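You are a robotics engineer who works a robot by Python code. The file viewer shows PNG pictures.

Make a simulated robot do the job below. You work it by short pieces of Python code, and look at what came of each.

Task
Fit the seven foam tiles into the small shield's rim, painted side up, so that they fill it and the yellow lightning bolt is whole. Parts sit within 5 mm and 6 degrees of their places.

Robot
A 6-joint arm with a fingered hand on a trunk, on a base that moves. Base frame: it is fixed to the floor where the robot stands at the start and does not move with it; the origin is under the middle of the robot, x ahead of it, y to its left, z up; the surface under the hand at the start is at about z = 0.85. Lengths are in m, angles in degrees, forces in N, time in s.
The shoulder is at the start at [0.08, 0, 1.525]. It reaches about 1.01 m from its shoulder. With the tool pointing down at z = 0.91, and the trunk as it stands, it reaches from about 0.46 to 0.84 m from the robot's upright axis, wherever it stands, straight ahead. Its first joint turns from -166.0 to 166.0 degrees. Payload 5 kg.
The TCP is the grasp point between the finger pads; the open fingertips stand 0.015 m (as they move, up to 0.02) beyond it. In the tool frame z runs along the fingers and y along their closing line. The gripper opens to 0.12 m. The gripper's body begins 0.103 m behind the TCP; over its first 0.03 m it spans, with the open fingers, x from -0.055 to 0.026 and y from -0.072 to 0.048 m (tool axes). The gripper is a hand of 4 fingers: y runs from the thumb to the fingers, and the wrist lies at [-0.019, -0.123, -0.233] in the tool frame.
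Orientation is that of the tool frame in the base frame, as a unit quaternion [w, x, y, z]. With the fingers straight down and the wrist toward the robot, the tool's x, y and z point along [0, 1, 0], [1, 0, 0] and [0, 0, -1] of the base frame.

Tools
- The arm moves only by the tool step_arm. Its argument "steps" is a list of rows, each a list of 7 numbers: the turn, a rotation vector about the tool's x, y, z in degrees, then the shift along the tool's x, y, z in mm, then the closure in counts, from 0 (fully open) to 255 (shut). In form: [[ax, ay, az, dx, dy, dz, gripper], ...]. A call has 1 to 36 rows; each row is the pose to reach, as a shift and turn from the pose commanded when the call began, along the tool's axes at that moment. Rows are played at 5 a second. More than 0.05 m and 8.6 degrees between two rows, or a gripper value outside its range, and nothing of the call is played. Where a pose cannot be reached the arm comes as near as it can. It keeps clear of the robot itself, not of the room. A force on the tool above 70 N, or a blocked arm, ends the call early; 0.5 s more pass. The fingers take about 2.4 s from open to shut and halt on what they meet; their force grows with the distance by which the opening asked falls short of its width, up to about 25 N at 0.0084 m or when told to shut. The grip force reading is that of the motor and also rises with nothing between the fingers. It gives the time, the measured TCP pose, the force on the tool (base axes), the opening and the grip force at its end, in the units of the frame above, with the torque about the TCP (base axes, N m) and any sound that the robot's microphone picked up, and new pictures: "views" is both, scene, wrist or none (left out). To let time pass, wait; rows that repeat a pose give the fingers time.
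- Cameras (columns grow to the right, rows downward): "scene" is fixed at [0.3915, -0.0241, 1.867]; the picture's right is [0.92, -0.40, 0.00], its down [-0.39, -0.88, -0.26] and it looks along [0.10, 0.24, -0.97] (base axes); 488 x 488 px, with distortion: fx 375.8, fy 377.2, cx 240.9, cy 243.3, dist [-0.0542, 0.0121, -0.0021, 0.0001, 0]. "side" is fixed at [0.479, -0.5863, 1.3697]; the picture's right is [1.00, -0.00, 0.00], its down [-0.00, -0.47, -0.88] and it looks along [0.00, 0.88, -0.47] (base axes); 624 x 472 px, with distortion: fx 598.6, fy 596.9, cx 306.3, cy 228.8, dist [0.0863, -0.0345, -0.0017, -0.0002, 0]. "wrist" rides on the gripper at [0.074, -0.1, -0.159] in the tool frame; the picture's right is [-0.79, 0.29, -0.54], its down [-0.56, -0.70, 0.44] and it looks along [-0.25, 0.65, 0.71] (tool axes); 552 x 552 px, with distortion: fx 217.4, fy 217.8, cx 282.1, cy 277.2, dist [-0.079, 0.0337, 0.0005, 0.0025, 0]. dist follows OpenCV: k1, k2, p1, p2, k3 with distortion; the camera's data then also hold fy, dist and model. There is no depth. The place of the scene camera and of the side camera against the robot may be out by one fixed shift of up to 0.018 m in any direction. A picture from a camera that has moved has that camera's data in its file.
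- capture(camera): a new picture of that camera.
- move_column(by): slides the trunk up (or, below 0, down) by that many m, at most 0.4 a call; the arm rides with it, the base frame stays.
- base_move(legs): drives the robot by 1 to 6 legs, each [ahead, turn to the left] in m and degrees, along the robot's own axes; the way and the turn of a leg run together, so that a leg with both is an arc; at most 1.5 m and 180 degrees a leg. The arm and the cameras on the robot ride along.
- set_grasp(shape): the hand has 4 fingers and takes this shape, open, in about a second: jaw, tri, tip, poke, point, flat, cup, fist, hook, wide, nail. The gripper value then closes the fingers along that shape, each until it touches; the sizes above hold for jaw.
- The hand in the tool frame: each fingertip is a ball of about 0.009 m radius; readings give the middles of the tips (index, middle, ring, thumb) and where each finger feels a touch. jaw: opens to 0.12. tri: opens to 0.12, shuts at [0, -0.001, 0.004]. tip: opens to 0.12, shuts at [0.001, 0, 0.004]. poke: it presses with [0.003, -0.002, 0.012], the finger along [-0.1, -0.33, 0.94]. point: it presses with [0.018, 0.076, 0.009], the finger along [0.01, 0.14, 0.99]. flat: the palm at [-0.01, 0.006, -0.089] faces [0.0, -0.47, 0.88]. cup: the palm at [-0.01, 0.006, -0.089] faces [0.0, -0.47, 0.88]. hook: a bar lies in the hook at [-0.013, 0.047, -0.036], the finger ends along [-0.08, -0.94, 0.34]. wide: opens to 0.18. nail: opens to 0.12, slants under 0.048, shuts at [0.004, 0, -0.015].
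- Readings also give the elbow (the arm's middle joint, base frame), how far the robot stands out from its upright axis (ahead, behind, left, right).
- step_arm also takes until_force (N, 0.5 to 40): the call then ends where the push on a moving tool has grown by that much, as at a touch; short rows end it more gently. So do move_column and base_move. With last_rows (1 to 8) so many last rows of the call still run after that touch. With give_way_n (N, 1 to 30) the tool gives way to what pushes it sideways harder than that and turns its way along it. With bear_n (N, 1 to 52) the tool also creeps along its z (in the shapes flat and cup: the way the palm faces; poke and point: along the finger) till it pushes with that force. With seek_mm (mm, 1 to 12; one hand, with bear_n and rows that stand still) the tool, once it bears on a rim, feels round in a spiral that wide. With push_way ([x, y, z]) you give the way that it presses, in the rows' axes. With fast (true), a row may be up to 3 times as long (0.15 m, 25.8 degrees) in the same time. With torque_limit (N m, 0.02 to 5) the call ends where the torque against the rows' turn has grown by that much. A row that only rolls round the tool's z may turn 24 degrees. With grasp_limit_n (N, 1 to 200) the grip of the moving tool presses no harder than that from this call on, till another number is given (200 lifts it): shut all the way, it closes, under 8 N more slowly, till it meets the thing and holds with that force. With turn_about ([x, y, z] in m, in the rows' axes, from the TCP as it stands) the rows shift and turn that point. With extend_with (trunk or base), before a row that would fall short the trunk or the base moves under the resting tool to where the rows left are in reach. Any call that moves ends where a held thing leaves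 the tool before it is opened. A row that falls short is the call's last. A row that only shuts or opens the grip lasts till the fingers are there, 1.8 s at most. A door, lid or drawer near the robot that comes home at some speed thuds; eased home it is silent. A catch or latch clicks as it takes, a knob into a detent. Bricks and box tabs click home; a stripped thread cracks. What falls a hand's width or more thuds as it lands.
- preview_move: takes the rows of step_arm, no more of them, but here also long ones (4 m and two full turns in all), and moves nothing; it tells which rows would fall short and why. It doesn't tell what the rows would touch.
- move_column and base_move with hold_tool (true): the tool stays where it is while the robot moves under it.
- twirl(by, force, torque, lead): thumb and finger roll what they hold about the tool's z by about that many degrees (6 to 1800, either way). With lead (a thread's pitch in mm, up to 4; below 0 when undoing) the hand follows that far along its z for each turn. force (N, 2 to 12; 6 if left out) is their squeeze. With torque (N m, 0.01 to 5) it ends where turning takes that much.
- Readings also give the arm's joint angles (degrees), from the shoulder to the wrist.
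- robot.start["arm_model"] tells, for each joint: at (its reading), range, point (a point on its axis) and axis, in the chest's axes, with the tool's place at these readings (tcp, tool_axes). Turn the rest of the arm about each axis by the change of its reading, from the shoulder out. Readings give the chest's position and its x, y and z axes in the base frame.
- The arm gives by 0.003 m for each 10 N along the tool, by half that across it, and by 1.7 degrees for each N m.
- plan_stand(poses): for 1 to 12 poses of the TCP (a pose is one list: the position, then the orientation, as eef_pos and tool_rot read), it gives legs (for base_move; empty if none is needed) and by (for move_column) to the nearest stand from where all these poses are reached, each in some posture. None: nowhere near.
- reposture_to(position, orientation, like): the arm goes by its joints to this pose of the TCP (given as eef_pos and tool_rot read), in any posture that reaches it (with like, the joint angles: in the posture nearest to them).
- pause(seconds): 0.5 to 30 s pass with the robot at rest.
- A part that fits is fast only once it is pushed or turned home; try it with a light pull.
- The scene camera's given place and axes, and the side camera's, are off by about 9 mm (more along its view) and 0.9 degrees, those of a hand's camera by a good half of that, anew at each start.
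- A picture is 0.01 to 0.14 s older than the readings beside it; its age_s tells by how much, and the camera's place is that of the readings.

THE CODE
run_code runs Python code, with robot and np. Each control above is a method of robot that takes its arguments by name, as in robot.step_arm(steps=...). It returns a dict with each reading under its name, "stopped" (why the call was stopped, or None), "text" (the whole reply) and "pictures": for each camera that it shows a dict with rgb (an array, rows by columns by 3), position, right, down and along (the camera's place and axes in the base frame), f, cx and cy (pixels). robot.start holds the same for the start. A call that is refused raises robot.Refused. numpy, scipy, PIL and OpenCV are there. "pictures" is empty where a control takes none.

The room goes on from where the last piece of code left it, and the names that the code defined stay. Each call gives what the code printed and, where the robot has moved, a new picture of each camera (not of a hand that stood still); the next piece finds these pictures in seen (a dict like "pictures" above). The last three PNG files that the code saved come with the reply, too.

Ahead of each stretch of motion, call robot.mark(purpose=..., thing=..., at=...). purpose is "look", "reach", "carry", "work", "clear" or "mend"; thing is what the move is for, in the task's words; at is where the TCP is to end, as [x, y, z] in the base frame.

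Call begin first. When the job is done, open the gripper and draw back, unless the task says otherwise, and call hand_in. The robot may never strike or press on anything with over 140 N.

Request:
begin()

```text
The code runs in /workdir/runs/start0.
clock: 0.0
eef_pos: [0.3613, 0.4735, 1.1568]
tool_rot: [0.001, 0.707, 0.707, 0.0]
wrist_force: [0.1, -0.3, 0.2]
torque: [0.01, -0.02, 0.02]
opening: 0.1195
finger_force: 0.0
shape: jaw
fingertips: [[0.0076, 0.068, 0.0041], [-0.0137, 0.0691, 0.0051], [-0.0362, 0.0696, -0.0004], [-0.0003, -0.0693, 0.0013]]
joint angles: [-70.6, 26.0, 0.0, 109.1, -38.8, -115.2, 47.3]
elbow: [0.15, 0.2028, 1.1742]
trunk travel left (down, up): [-0.804, 0.036]
robot x, y, heading: [0.0009, -0.0004, -0.2]
stands out: [0.454, 0.296, 0.564, 0.338]
chest position: [-0.0, -0.0005, 1.5252]
chest axes: [[1.0, 0.0, -0.0001], [0.0, 1.0, -0.0002], [0.0001, 0.0002, 1.0]]
at 0 s; pictures: scene, wrist, side
```

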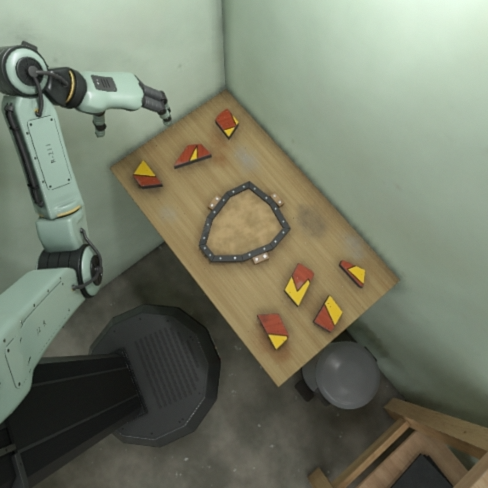

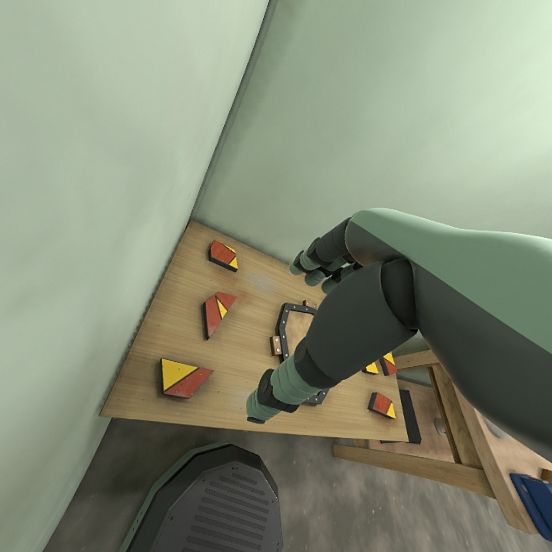

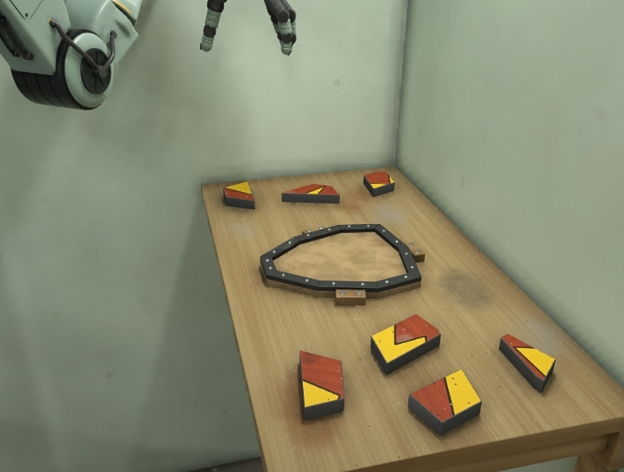

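```python
import cv2, json
from PIL import Image
S=robot.start
print({k:(v if k not in('pictures','text') else None) for k,v in S.items()})
for c,p in S['pictures'].items():
    print(c,{k:v for k,v in p.items() if k!='rgb'})
def up(rgb,box,s,name):
    x0,y0,x1,y1=box
    im=cv2.resize(rgb[y0:y1,x0:x1],None,fx=s,fy=s,interpolation=cv2.INTER_CUBIC)
    Image.fromarray(im).save(name)
up(S['pictures']['scene']['rgb'],(100,80,410,390),4,'a.png')
up(S['pictures']['side']['rgb'],(190,150,624,472),3,'b.png')
up(S['pictures']['wrist']['rgb'],(90,200,430,450),4,'c.png')
```

```text
{'stopped': None, 'text': None, 'clock': 0.0, 'eef_pos': [0.3613, 0.4735, 1.1568], 'tool_rot': [0.001, 0.707, 0.707, 0.0], 'wrist_force': [0.1, -0.3, 0.2], 'torque': [0.01, -0.02, 0.02], 'opening': 0.1195, 'finger_force': 0.0, 'shape': 'jaw', 'fingertips': [[0.0076, 0.068, 0.0041], [-0.0137, 0.0691, 0.0051], [-0.0362, 0.0696, -0.0004], [-0.0003, -0.0693, 0.0013]], 'joint angles': [-70.6, 26.0, 0.0, 109.1, -38.8, -115.2, 47.3], 'elbow': [0.15, 0.2028, 1.1742], 'trunk travel left (down, up)': [-0.804, 0.036], 'robot x, y, heading': [0.0009, -0.0004, -0.2], 'stands out': [0.454, 0.296, 0.564, 0.338], 'chest position': [-0.0, -0.0005, 1.5252], 'chest axes': [[1.0, 0.0, -0.0001], [0.0, 1.0, -0.0002], [0.0001, 0.0002, 1.0]], 'pictures': None, 'arm_model': {'at': [-70.63, 26.04, 0.0, 109.1, -38.85, -115.17, 47.33], 'range': [[-164.0, 164.0], [-66.0, 124.0], [0.0, 0.0], [2.0, 147.0], [-164.0, 164.0], [-115.0, 115.0], [-172.0, 172.0]], 'point': [[0.0799, -0.0003, 0.1051], [0.0799, -0.0002, 0.0001], [0.0977, 0.0503, -0.1097], [0.1508, 0.2012, -0.3487], [0.1853, 0.2995, -0.2989], [0.2394, 0.4532, -0.135], [0.2815, 0.4532, -0.1909]], 'axis': [[0.0001, 0.0002, -1.0], [0.9434, -0.3317, 0.0], [0.0, 0.0, 0.0], [0.9434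, -0.3317, 0.0], [0.234, 0.6653, 0.7089], [0.5872, -0.6779, 0.4424], [0.6019, 0.0001, -0.7986]], 'slides': [False, False, False, False, False, False, False], 'tcp': [0.3623, 0.4727, -0.368], 'tool_axes': [[0.0, 1.0, 0.0002], [1.0, 0.0, 0.0001], [0.0001, 0.0002, -1.0]]}}
scene {'position': array([ 0.3915, -0.0241,  1.867 ]), 'right': array([ 0.9157, -0.4019,  0.    ]), 'down': array([-0.3882, -0.8845, -0.2586]), 'along': array([ 0.1039,  0.2368, -0.966 ]), 'f': 375.8, 'cx': 240.9, 'cy': 243.3, 'fy': 377.2, 'dist': array([-0.0542,  0.0121, -0.0021,  0.0001,  0.    ]), 'model': 'radial', 'age_s': 0.034}
wrist {'position': array([0.2619, 0.5468, 1.3158]), 'right': array([ 0.2873, -0.7899,  0.5418]), 'down': array([-0.7   , -0.5592, -0.4441]), 'along': array([ 0.6537, -0.2517, -0.7137]), 'f': 217.4, 'cx': 282.1, 'cy': 277.2, 'fy': 217.8, 'dist': array([-0.079 ,  0.0337,  0.0005,  0.0025,  0.    ]), 'model': 'radial', 'age_s': 0.049}
side {'position': array([ 0.479 , -0.5863,  1.3697]), 'right': array([ 1.    , -0.0016,  0.    ]), 'down': array([-7.000e-04, -4.681e-01, -8.837e-01]), 'along': array([ 0.0014,  0.8837, -0.4681]), 'f': 598.6, 'cx': 306.3, 'cy': 228.8, 'fy': 596.9, 'dist': array([ 0.0863, -0.0345, -0.0017, -0.0002,  0.    ]), 'model': 'radial', 'age_s': 0.03}
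at 0 s; pictures: a.png, b.png, c.png
```

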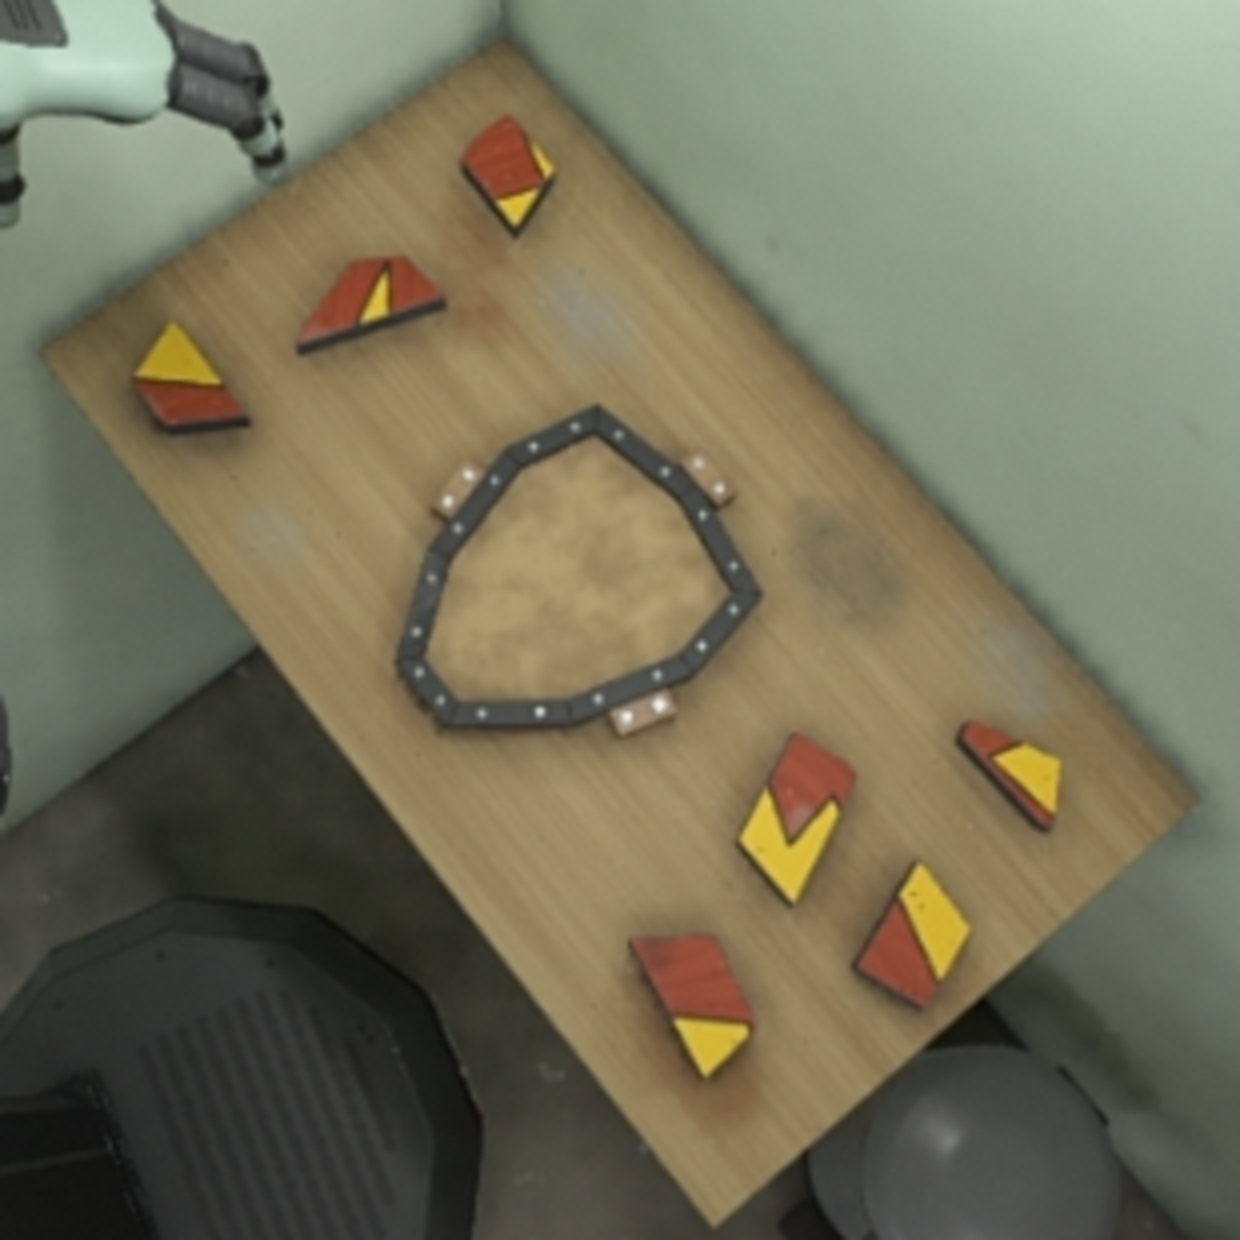

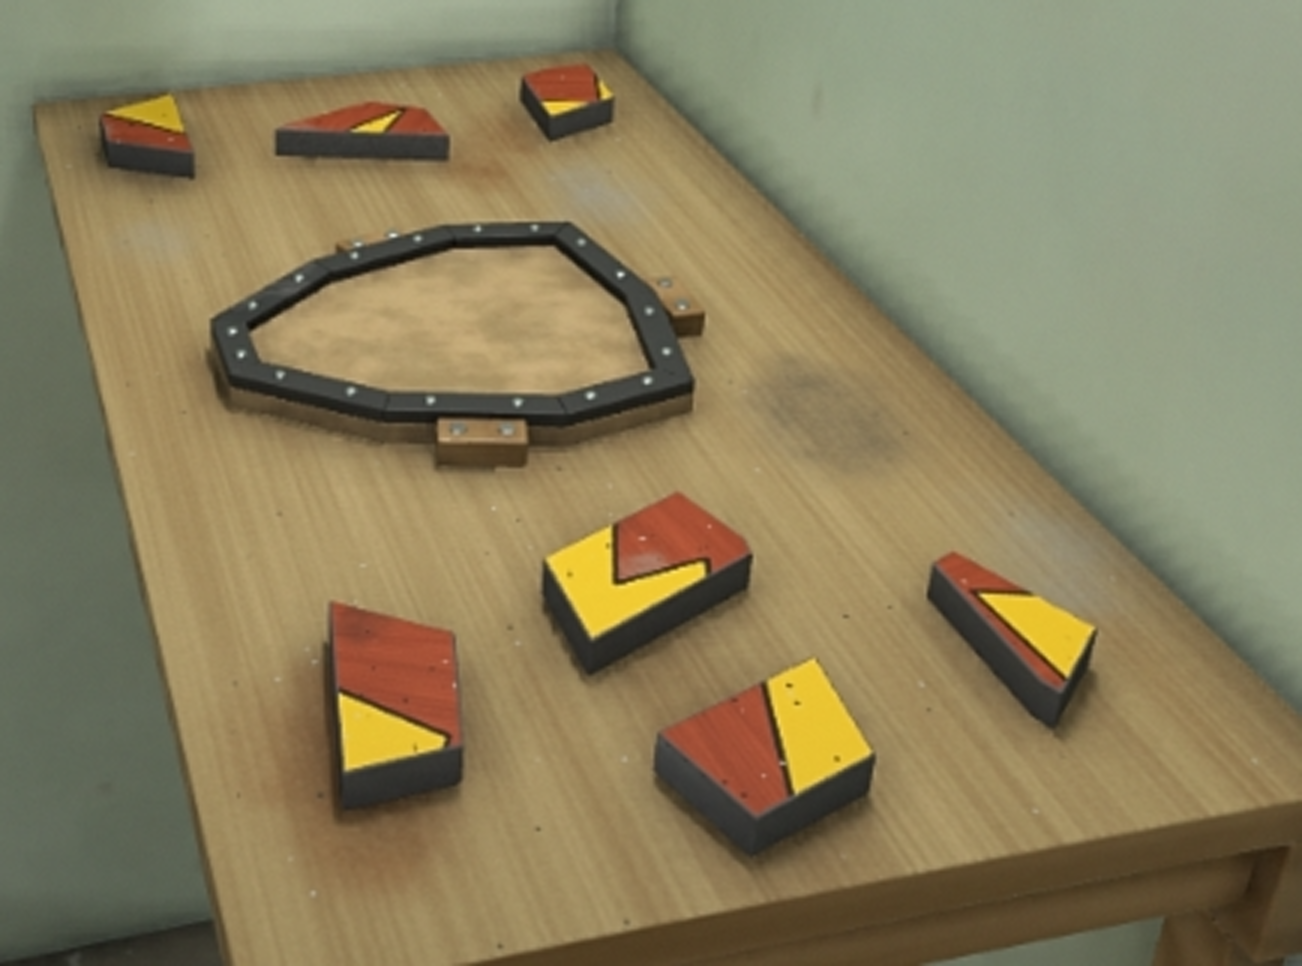

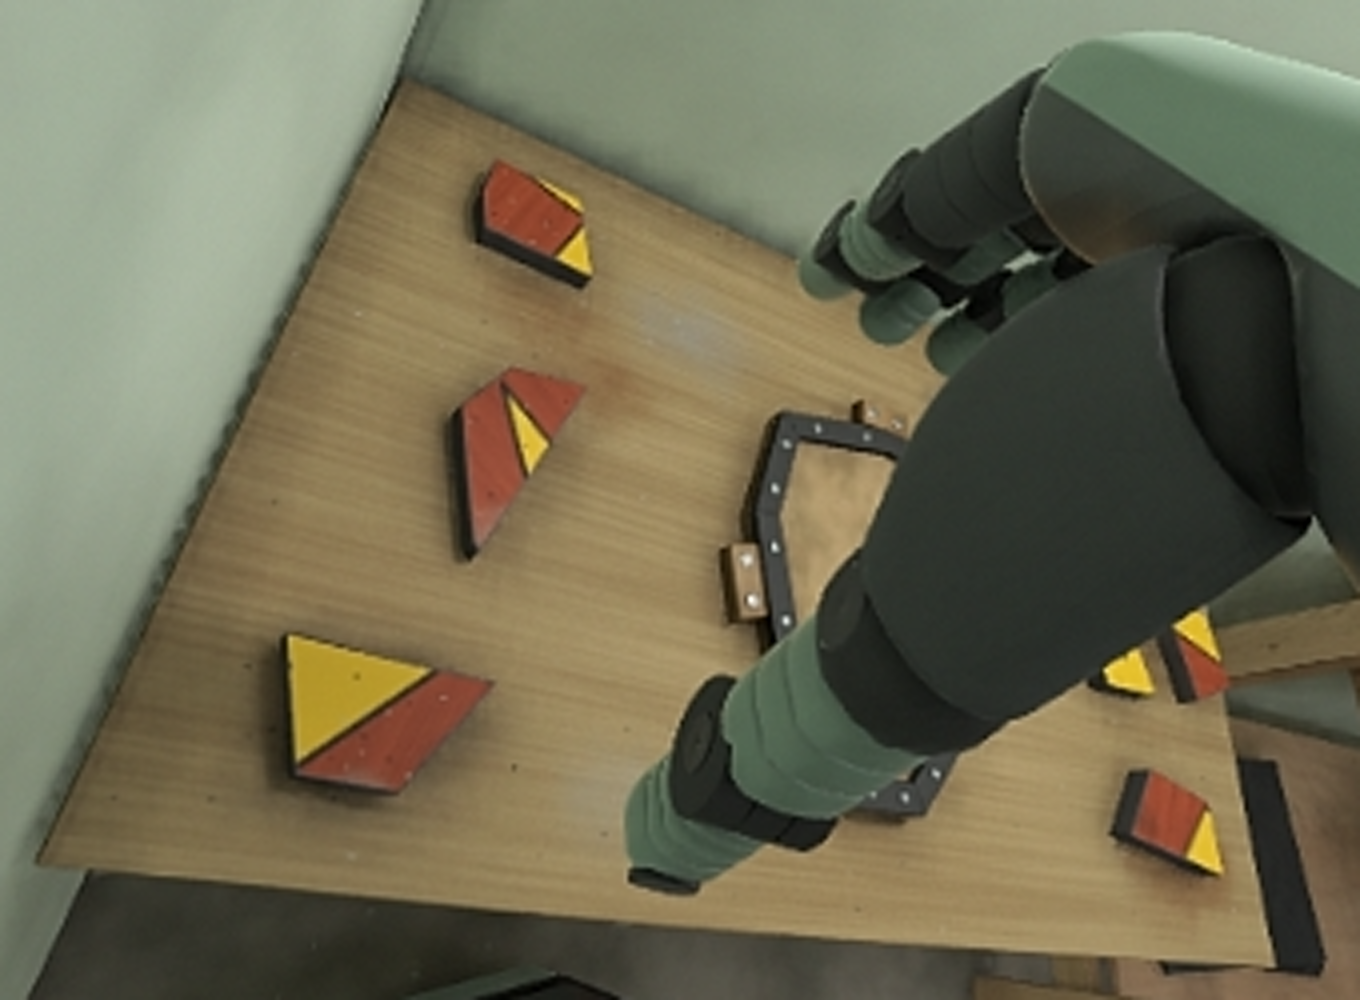

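```python
def avg(cam,n=8):
    ims=[]
    for i in range(n):
        r=robot.capture(camera=cam)
        p=r['pictures'][cam]
        ims.append(p['rgb'].astype(np.float32))
    p=dict(p); p['rgb']=np.clip(np.mean(ims,0),0,255).round().astype(np.uint8); p['sd']=float(np.std(ims,0).mean())
    return p
P0={c:avg(c) for c in('scene','side','wrist')}
for c in P0: print(c,P0[c]['sd'],P0[c]['position'])
def camR(p): 
    R=np.array([p['right'],p['down'],p['along']],float)
    u,s,vt=np.linalg.svd(R); return u@vt
def K(p): return np.array([[p['f'],0,p['cx']],[0,p['fy'],p['cy']],[0,0,1.]])
def proj(p,X):
    X=np.asarray(X,float); sh=X.shape[:-1]
    c=(X.reshape(-1,3)-p['position'])@camR(p).T
    x=c[:,0]/c[:,2]; y=c[:,1]/c[:,2]
    k1,k2,p1,p2,k3=p['dist']; r2=x*x+y*y; f=1+k1*r2+k2*r2*r2+k3*r2**3
    xd=x*f+2*p1*x*y+p2*(r2+2*x*x); yd=y*f+p1*(r2+2*y*y)+2*p2*x*y
    return np.stack([xd*p['f']+p['cx'],yd*p['fy']+p['cy']],-1).reshape(*sh,2)
def ray(p,uv):
    uv=np.asarray(uv,float).reshape(-1,1,2)
    n=cv2.undistortPointsIter(uv,K(p),np.array(p['dist'],float),None,None,(3,50,1e-10)).reshape(-1,2)
    d=np.c_[n,np.ones(len(n))]@camR(p)
    return d/np.linalg.norm(d,axis=1,keepdims=True)
def hit(p,uv,z):
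    d=ray(p,uv); t=(z-p['position'][2])/d[:,2]
    return p['position']+d*t[:,None]
def ortho(p,z,x0,x1,y0,y1,res=0.0005):
    # image: right = -y, up = +x
    xs=np.arange(x1,x0,-res); ys=np.arange(y1,y0,-res)
    X,Y=np.meshgrid(xs,ys,indexing='ij')
    uv=proj(p,np.stack([X,Y,np.full_like(X,z)],-1)).astype(np.float32)
    return cv2.remap(p['rgb'],uv[...,0],uv[...,1],cv2.INTER_CUBIC)
for c in P0:
    Image.fromarray(ortho(P0[c],0.87,0.2,0.85,-0.25,0.7,0.0007)).save(c+'_o.png')
```

```text
scene 0.6907389760017395 [ 0.3915 -0.0241  1.867 ]
side 0.6955684423446655 [ 0.479  -0.5863  1.3697]
wrist 4.694073677062988 [0.2619 0.5468 1.3158]
at 0 s; pictures: scene_o.png, side_o.png, wrist_o.png
```

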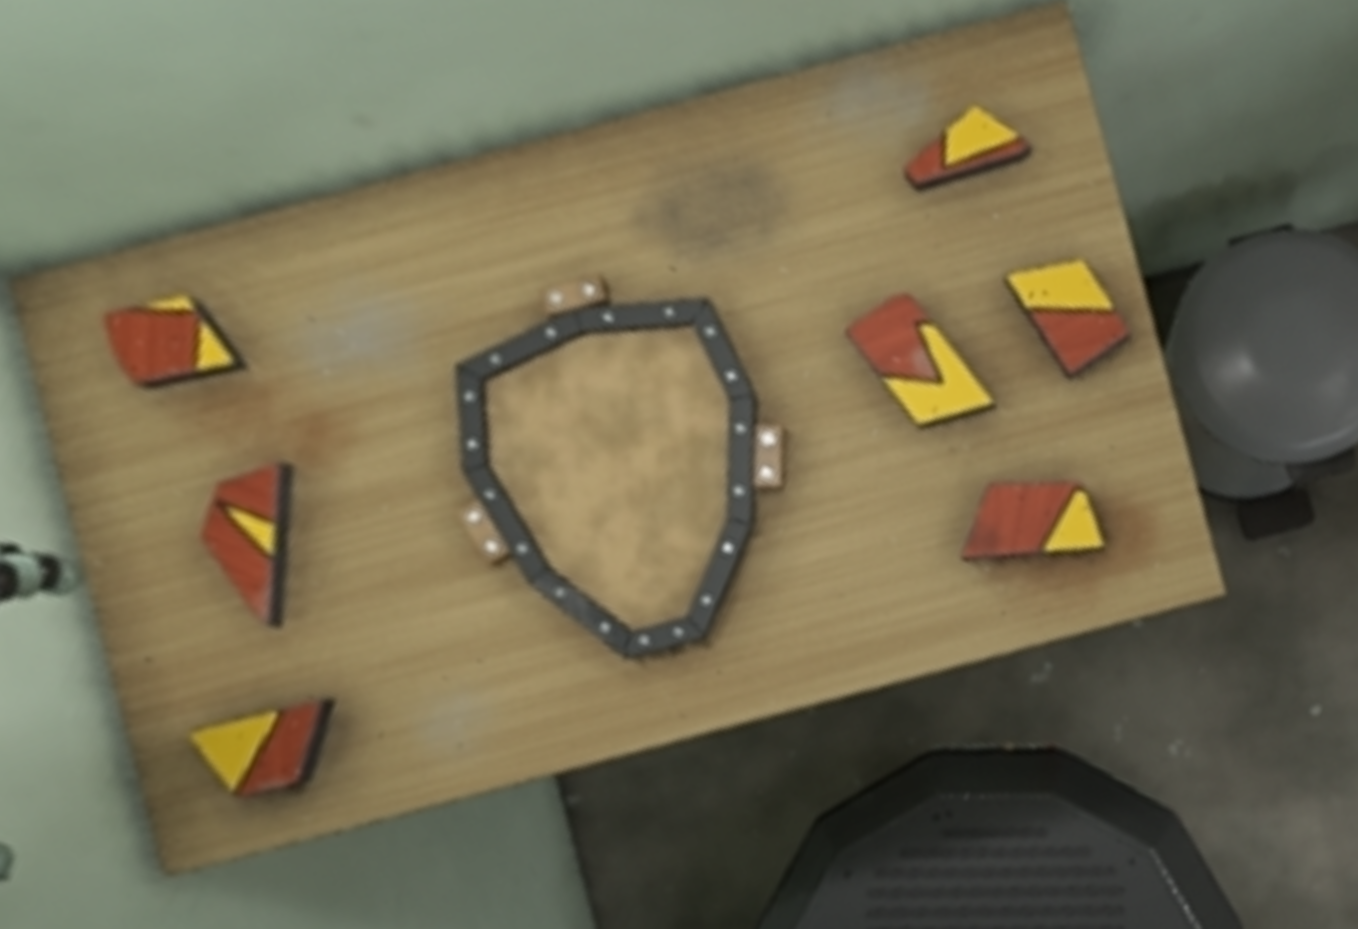

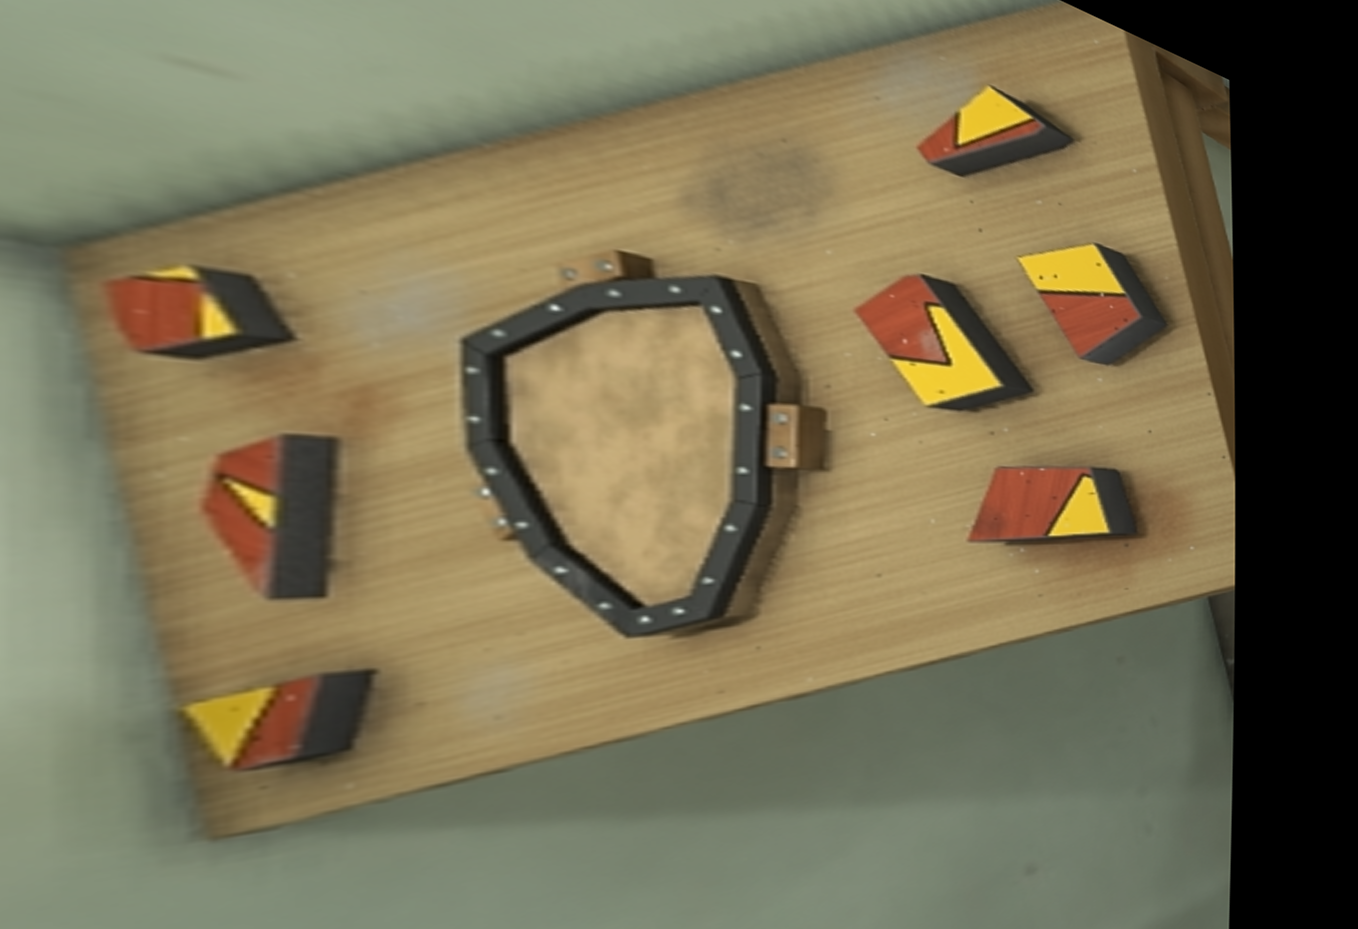

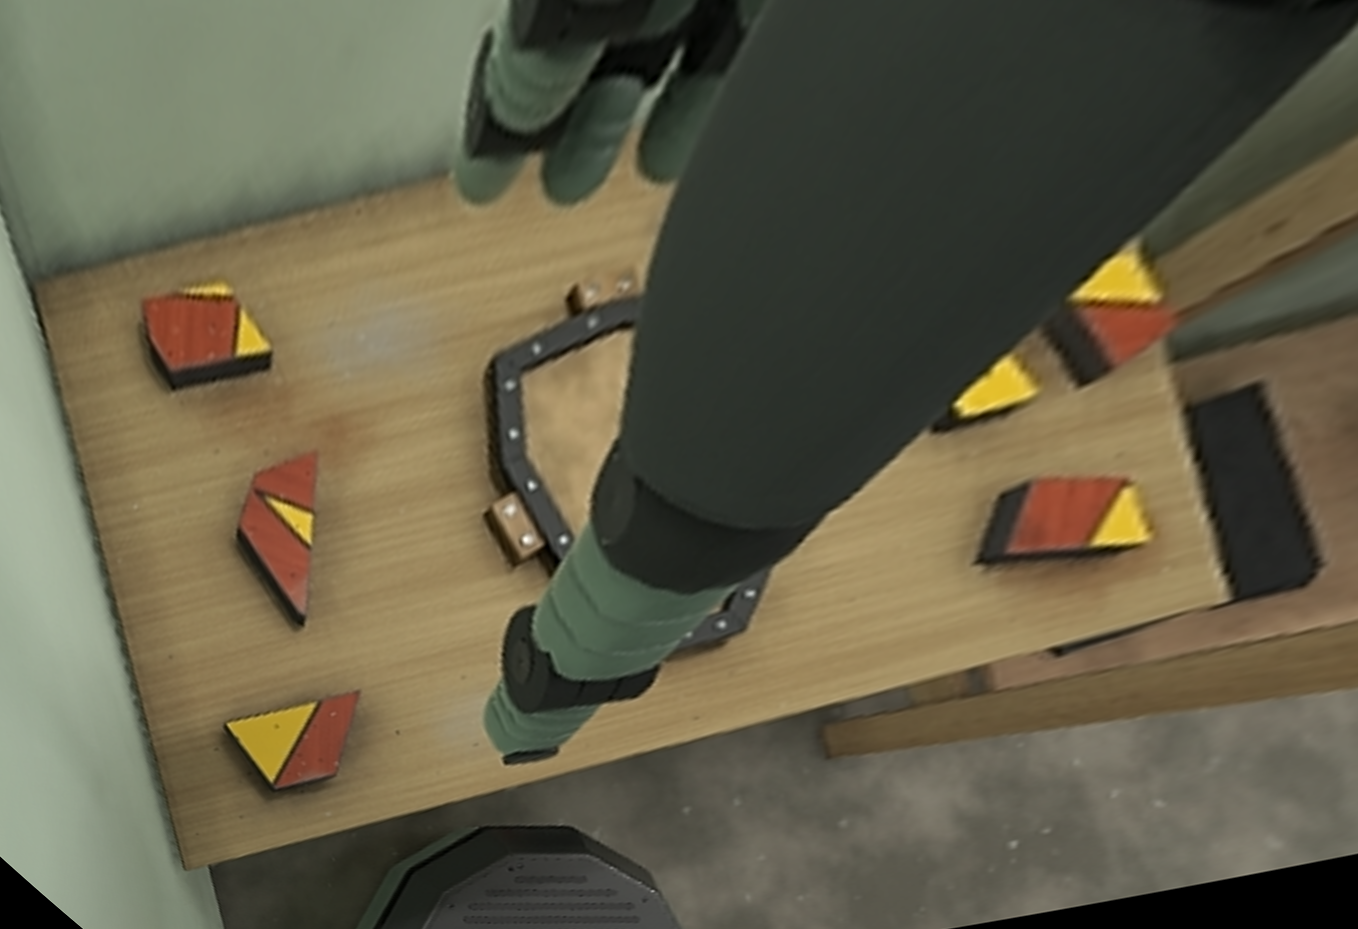

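```python
def o2w(cr,z=0.87):
    cr=np.asarray(cr,float).reshape(-1,2)
    return np.c_[0.85-cr[:,1]*0.0007,0.7-cr[:,0]*0.0007,np.full(len(cr),z)]
riv={'scene':{1:(496,358),2:(551,332),3:(608,317),4:(669,312),5:(709,332),6:(731,376),7:(740,428),8:(738,491),9:(727,547),10:(706,600),11:(678,632),12:(644,640),13:(604,627),14:(560,593),15:(521,548),16:(490,495),17:(471,444),18:(469,396),21:(556,297),22:(588,290),23:(768,438),24:(767,471),25:(474,517),26:(490,546)},
'side':{1:(498,333),2:(555,308),3:(614,293),4:(675,289),5:(715,309),6:(736,353),7:(745,407),8:(742,470),9:(730,527),10:(708,580),11:(679,611),12:(644,619),13:(604,605),14:(560,570),15:(521,524),16:(491,470),17:(474,419),18:(472,370),21:(569,273),22:(603,266),23:(781,418),24:(780,452),25:(485,492),26:(502,522)},
'wrist':{1:(537,348),2:(593,322),10:(750,594),11:(722,624),15:(565,540),16:(531,485),17:(513,434),18:(511,385),25:(510,511),26:(527,540)}}
rivpx={c:{k:proj(P0[c],o2w(v))[0] for k,v in riv[c].items()} for c in riv}
cen={'A':((170,340),(170,310),(205,330)),'B':((245,540),(245,515),(280,530)),'C':((260,750),(255,720),(290,740)),'D':((968,145),(985,130),None),'E':((920,360),(930,340),None),'F':((1068,315),(1080,300),(1110,310)),'G':((1035,520),(1045,505),(1080,515))}
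rows=[]
for ci,c in enumerate(('scene','side','wrist')):
    row=[]
    for t in 'ABCDEFG':
        cc=cen[t][ci]
        if cc is None: row.append(np.zeros((400,400,3),np.uint8)); continue
        w=o2w(cc)[0]
        row.append(ortho(P0[c],0.87,w[0]-0.07,w[0]+0.07,w[1]-0.07,w[1]+0.07,0.00035)[:400,:400])
    rows.append(row)
Image.fromarray(np.vstack([np.hstack(r[:3]) for r in rows])).save('a.png')
Image.fromarray(np.vstack([np.hstack(r[3:]) for r in rows[:2]])).save('b.png')
```

```text
at 0 s; pictures: a.png, b.png
```

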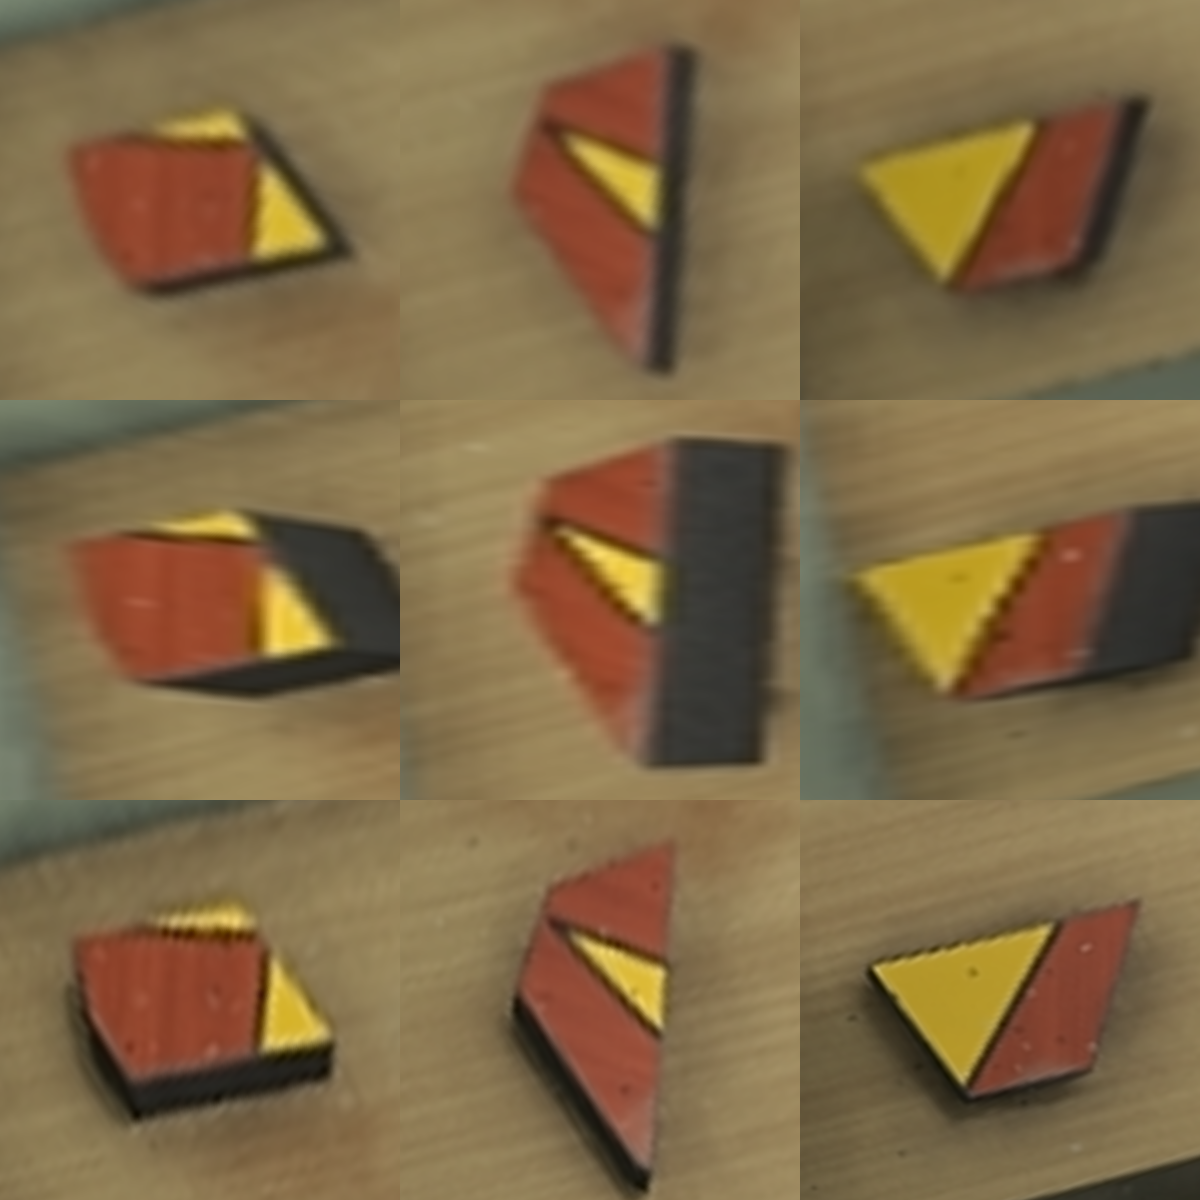

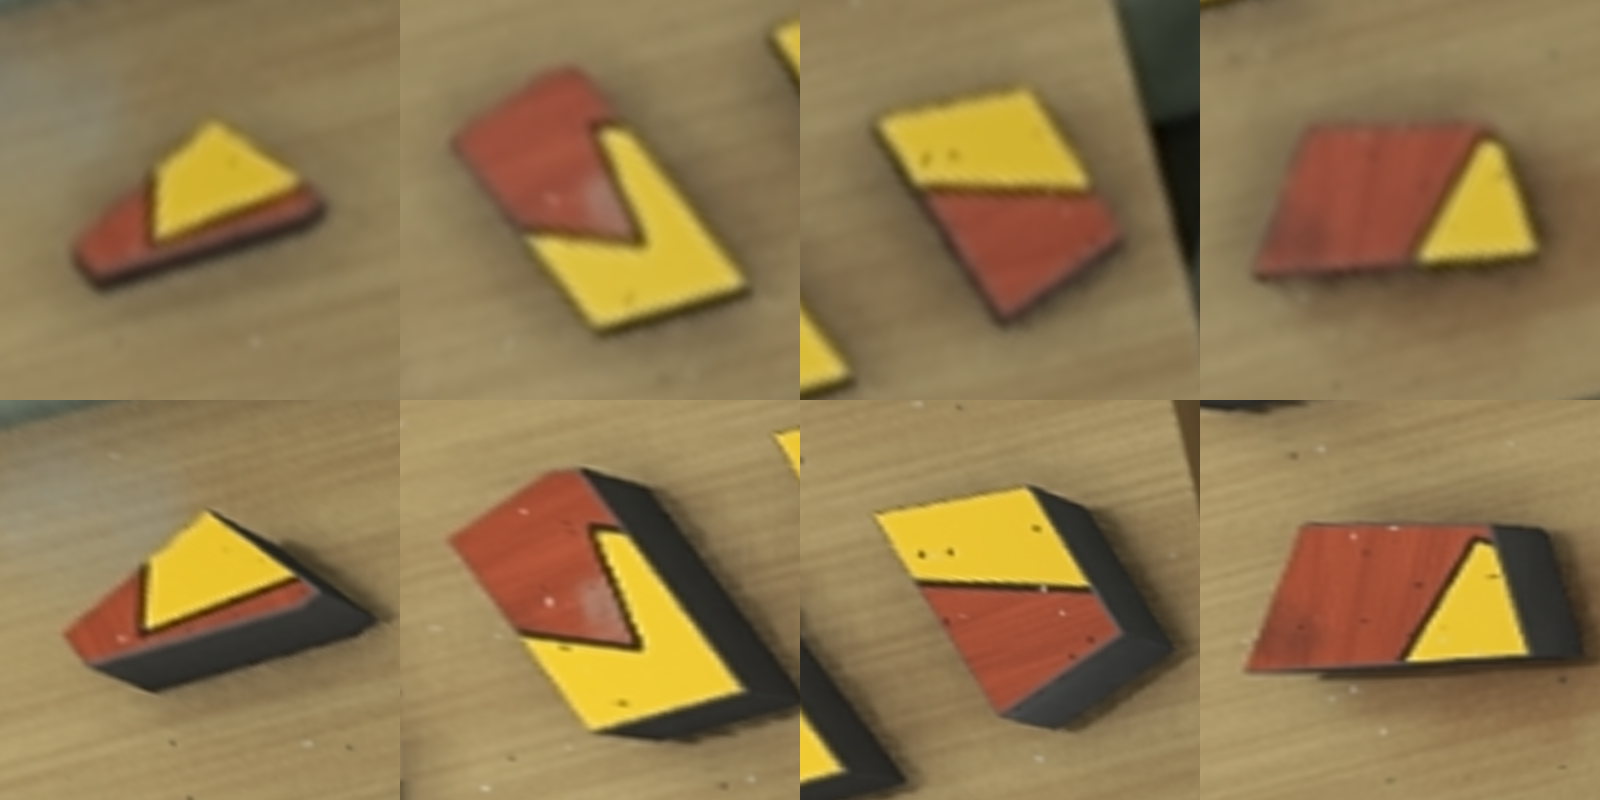

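```python
from scipy.spatial.transform import Rotation as Rot
from scipy.optimize import least_squares
def q2R(q): return Rot.from_quat([q[1],q[2],q[3],q[0]]).as_matrix()
def R2q(R): q=Rot.from_matrix(R).as_quat(); return [q[3],q[0],q[1],q[2]]
def c2px(c,t,pts):
    ci=('scene','side','wrist').index(c); w=o2w(cen[t][ci])[0]; pts=np.array(pts,float)
    X=np.c_[w[0]+0.07-pts[:,1]*0.00035,w[1]+0.07-pts[:,0]*0.00035,np.full(len(pts),0.87)]
    return proj(P0[c],X)
cor={'A':{'scene':[(65,150),(238,107),(333,248),(135,290),(92,228)],'side':[(62,143),(245,110),(340,246),(132,283),(88,222)],'wrist':[(73,138),(240,97),(333,238),(133,280),(95,218)]},
'B':{'scene':[(270,42),(247,372),(110,190),(142,88)],'side':[(273,37),(245,368),(105,183),(142,82)],'wrist':[(275,38),(250,370),(118,192),(148,87)]},
'C':{'scene':[(57,168),(322,98),(275,265),(152,293)],'side':[(48,175),(333,108),(288,268),(155,300)],'wrist':[(70,165),(340,100),(290,268),(168,295)]},
'D':{'scene':[(72,247),(213,118),(322,197),(97,277)],'side':[(62,233),(207,109),(318,198),(90,266)]},
'E':{'scene':[(50,142),(148,70),(180,66),(348,285),(198,328)],'side':[(47,140),(150,71),(181,68),(345,290),(193,332)]},
'F':{'scene':[(75,120),(228,87),(320,232),(205,315)],'side':[(74,114),(229,86),(321,232),(201,314)]},
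'G':{'scene':[(108,124),(300,124),(340,255),(53,272)],'side':[(101,124),(292,126),(330,255),(45,272)]}}
corpx={t:{c:c2px(c,t,v) for c,v in cor[t].items()} for t in cor}
bot=[('D',3,'side',(155,293)),('D',2,'side',(377,222)),('F',2,'side',(372,248)),('F',3,'side',(262,330)),('G',2,'side',(383,256)),('B',0,'side',(392,45)),('B',1,'side',(363,365)),('A',3,'wrist',(135,318)),('A',2,'wrist',(331,275))]
botpx=[(t,i,c,c2px(c,t,[v])[0]) for t,i,c,v in bot]
R0=q2R(S['tool_rot']); tips0=np.array(S['eef_pos'])+np.array(S['fingertips'])@R0.T
def show(p,box,s,pts=None,polys=None,rad=None):
    x0,y0,x1,y1=[int(v) for v in box]
    M=np.array([[s,0,(-x0+0.5)*s-0.5],[0,s,(-y0+0.5)*s-0.5]],float)
    im=cv2.warpAffine(p['rgb'],M,(int((x1-x0)*s),int((y1-y0)*s)),flags=cv2.INTER_CUBIC)
    f=lambda uv:((np.asarray(uv)@M[:,:2].T+M[:,2])*16).round().astype(np.int32)
    if pts is not None:
        for X in pts:
            u=f(proj(p,X)); cv2.circle(im,tuple(int(a) for a in u),24,(255,0,255),-1,cv2.LINE_AA,4)
            if rad: cv2.circle(im,tuple(int(a) for a in u),int(16*s*rad*p['f']/((X-p['position'])@p['along'])),(255,0,255),1,cv2.LINE_AA,4)
    for P in polys or []:
        cv2.polylines(im,[f(proj(p,P))],True,(0,255,255),1,cv2.LINE_AA,4)
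    return im
Image.fromarray(show(P0['scene'],(80,80,190,150),10,tips0,rad=0.009)).save('a.png')
Image.fromarray(show(P0['side'],(180,0,320,70),9,tips0,rad=0.009)).save('b.png')
Image.fromarray(show(P0['wrist'],(220,220,380,440),5,tips0,rad=0.009)).save('c.png')
for c in P0: print(c,proj(P0[c],tips0).round(1))
```

```text
scene [[163.6 115.7]
 [167.6 123.6]
 [171.  130.5]
 [104.7 141. ]]
side [[276.6  51.3]
 [276.7  54.5]
 [276.4  54. ]
 [196.1  50.2]]
wrist [[292.6 270. ]
 [306.8 280.3]
 [324.6 288.7]
 [254.4 404.3]]
at 0 s; pictures: a.png, b.png, c.png
```

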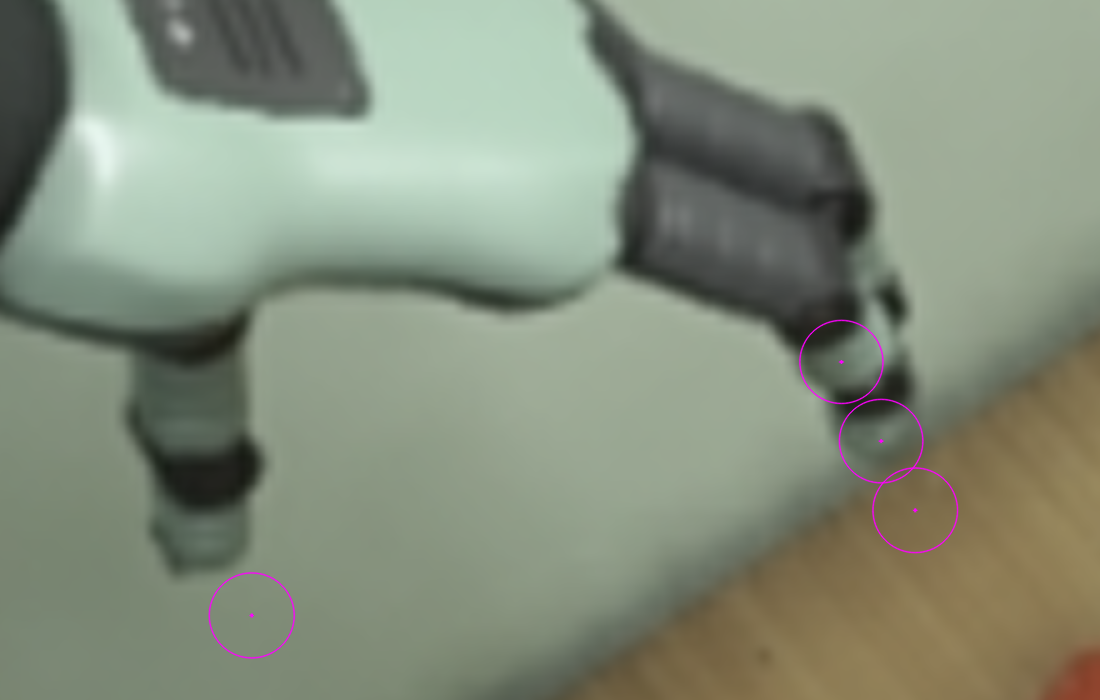

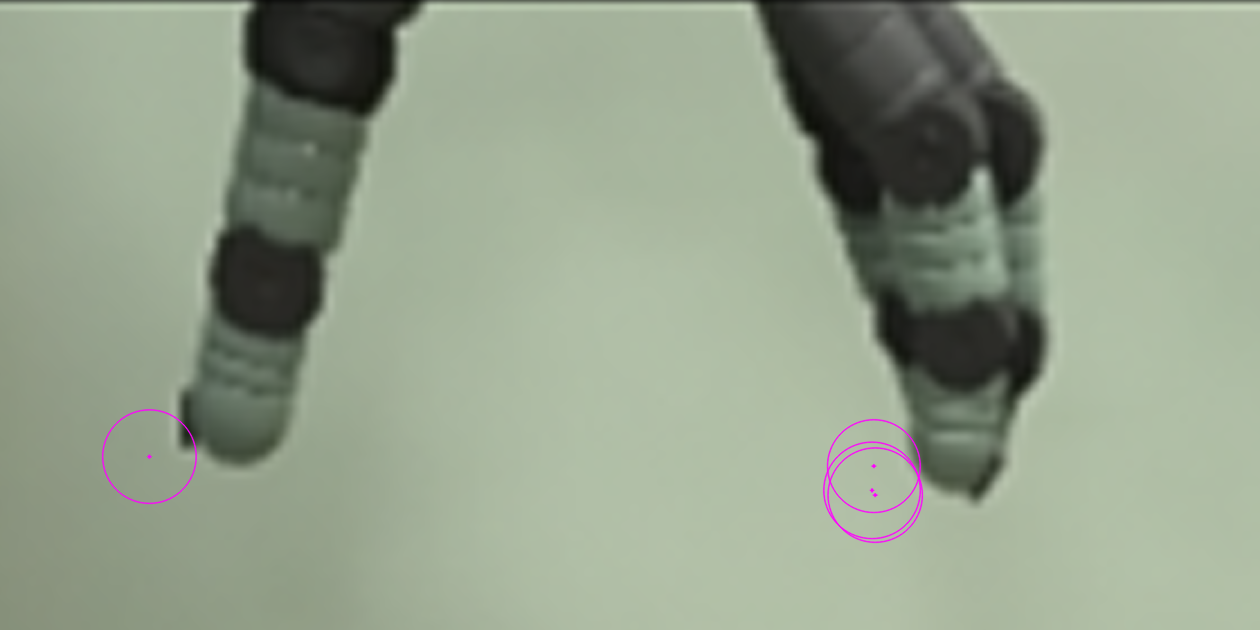

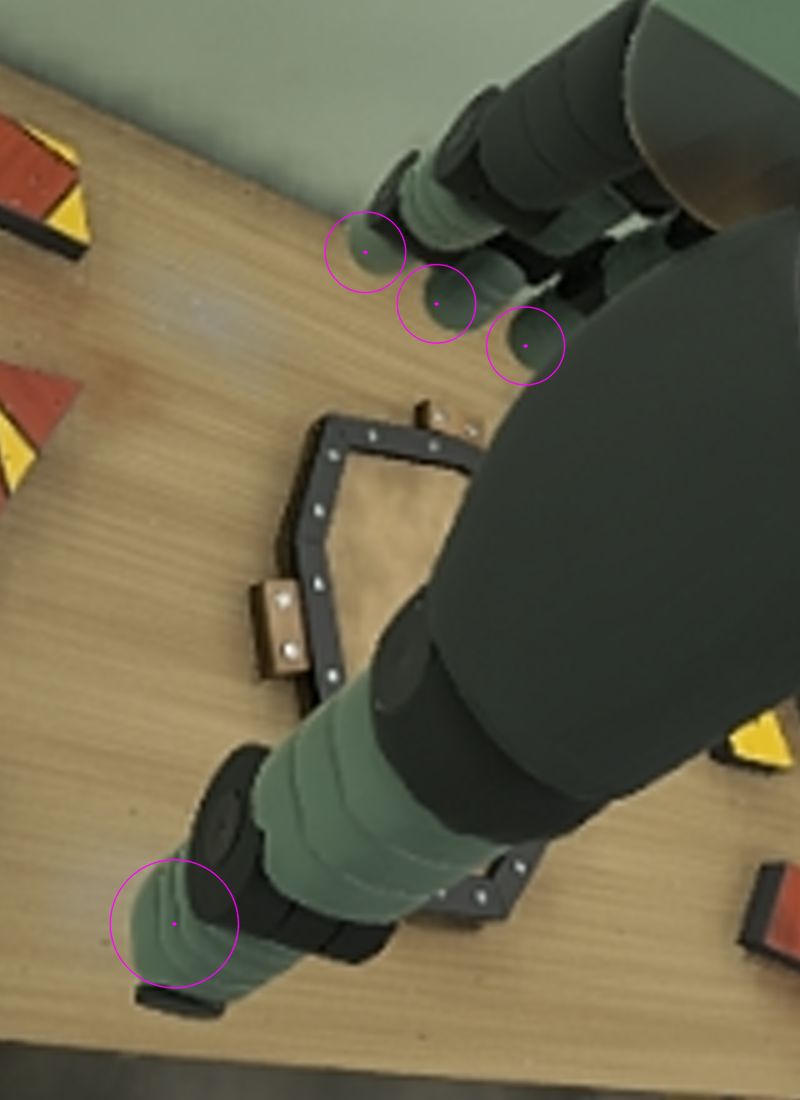

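```python
def refine_riv(p,uv,r=2.2):
    g=p['rgb'].astype(float).min(2)
    u=np.array(uv,float)
    for it in range(5):
        x0,y0=int(round(u[0])),int(round(u[1]))
        ys,xs=np.mgrid[y0-3:y0+4,x0-3:x0+4]
        v=g[ys,xs]; d=np.hypot(xs-u[0],ys-u[1])
        m=d<=r; th=0.5*(v[m].max()+v[m].min())
        w=np.clip(v-th*0.9,0,None)*np.clip(r+0.5-d,0,1)
        u=np.array([(w*xs).sum(),(w*ys).sum()])/w.sum()
    return u
rivr={c:{k:refine_riv(P0[c],v,1.6) for k,v in rivpx[c].items()} for c in rivpx}
for c in rivr: print(c,max(np.linalg.norm(rivr[c][k]-rivpx[c][k]) for k in rivr[c]))
tipobs=[('scene',3,(100.05,132.55)),('scene',2,(166.55,122.35)),('scene',1,(163.05,115.05)),('side',3,(206.2,46.0)),('side',2,(286.0,49.6)),('wrist',0,(295.6,268.2)),('wrist',1,(311.2,279.2)),('wrist',2,(327.8,287.2)),('wrist',3,(257.6,407.6))]
def adj(p,d):
    q=dict(p); R=camR(p)@Rot.from_rotvec(d[3:6]).as_matrix().T
    q['position']=p['position']+d[:3]; q['right'],q['down'],q['along']=R; return q
CN=('scene','side','wrist')
rk=list(riv['scene']); TK='ABCDEFG'
x0=[np.zeros(18),np.zeros(3),[0.85,0.87,0.87,0.865]]
x0+= [hit(P0['scene'],rivr['scene'][k],0.87)[0,:2] for k in rk]
x0+= [hit(P0['scene'],corpx[t]['scene'],0.87)[:,:2].ravel() for t in TK]
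x0=np.concatenate(x0)
def unpack(x):
    cams={c:adj(P0[c],x[6*i:6*i+6]) for i,c in enumerate(CN)}
    sh=x[18:21]; zt,ztile,zr,zb=x[21:25]; i=25
    rv={}
    for k in rk: rv[k]=np.r_[x[i:i+2],zr if k<20 else zb]; i+=2
    tl={}
    for t in TK:
        n=len(corpx[t]['scene']); tl[t]=np.c_[x[i:i+2*n].reshape(n,2),np.full(n,ztile)]; i+=2*n
    return cams,sh,(zt,ztile,zr,zb),rv,tl
def res(x):
    cams,sh,zs,rv,tl=unpack(x); r=[]
    for c in CN:
        ks=list(rivr[c]); r.append(((proj(cams[c],[rv[k] for k in ks])-np.array([rivr[c][k] for k in ks]))/0.25).ravel())
    for t in TK:
        for c in corpx[t]: r.append(((proj(cams[c],tl[t])-corpx[t][c])/0.6).ravel())
    for t,i,c,uv in botpx: r.append((proj(cams[c],np.r_[tl[t][i,:2],zs[0]])-uv)/0.6)
    for c,i,uv in tipobs: r.append((proj(cams[c],tips0[i])-uv)/(1.5 if c=='wrist' else 0.7))
    r+= [(x[0:3]-sh)/0.006,x[3:6]/np.radians(0.6),(x[6:9]-sh)/0.006,x[9:12]/np.radians(0.6),x[12:15]/0.003,x[15:18]/np.radians(0.4),sh/0.009,[(zs[0]-0.85)/0.01]]
    return np.concatenate(r)
sol=least_squares(res,x0,x_scale=0.01,loss='soft_l1')
cams,sh,zs,rv,tl=unpack(sol.x)
print(sol.cost,len(sol.fun)); print(sol.x[:18].reshape(3,6).round(4),sh,zs)
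cov=np.linalg.inv(sol.jac.T@sol.jac); print(np.sqrt(np.diag(cov))[:29].round(4))
for t in TK:
    P=tl[t][:,:2]; print(t,P.mean(0).round(4),(np.linalg.norm(np.roll(P,-1,0)-P,axis=1)*1000).round(1))
Image.fromarray(ortho(cams['scene'],zs[2],0.38,0.68,0.13,0.43,0.0003)).save('a.png')
Image.fromarray(ortho(cams['side'],zs[2],0.38,0.68,0.13,0.43,0.0003)).save('b.png')
```

```text
scene 0.34496805846536716
side 1.1129196069174938
wrist 0.6321407171061487
28.869708319680242 320
[[-0.0079 -0.0195 -0.0052 -0.0004 -0.0089 -0.0072]
 [-0.0065 -0.0079 -0.0033 -0.0013 -0.0029  0.0092]
 [ 0.0005  0.0005 -0.005   0.0011 -0.0001  0.0012]] [-0.00603473 -0.01013241 -0.0034934 ] (np.float64(0.8534159399646026), np.float64(0.8725966298238058), np.float64(0.8731859068380265), np.float64(0.8682554040473242))
[0.0045 0.0049 0.0047 0.0042 0.0039 0.0049 0.0051 0.0068 0.0024 0.0016
 0.0017 0.0049 0.0014 0.0012 0.0016 0.0035 0.0031 0.0046 0.0056 0.0079
 0.0048 0.0024 0.0022 0.0022 0.0022 0.0018 0.0018 0.002  0.002 ]
A [0.615  0.5663] [60.4 57.2 71.1 24.8 28.4]
B [0.4854 0.5066] [114.7  78.4  37.   47. ]
C [0.3287 0.4931] [95.7 59.6 43.3 55.4]
D [0.7449 0.0081] [65.9 48.  82.9 14.2]
E [0.6062 0.0393] [42.5 10.9 95.7 54.3 83.3]
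F [ 0.6328 -0.0719] [54.3 59.7 49.7 82.6]
G [ 0.4882 -0.0446] [66.1 46.6 98.5 54.7]
at 0 s; pictures: a.png, b.png
```

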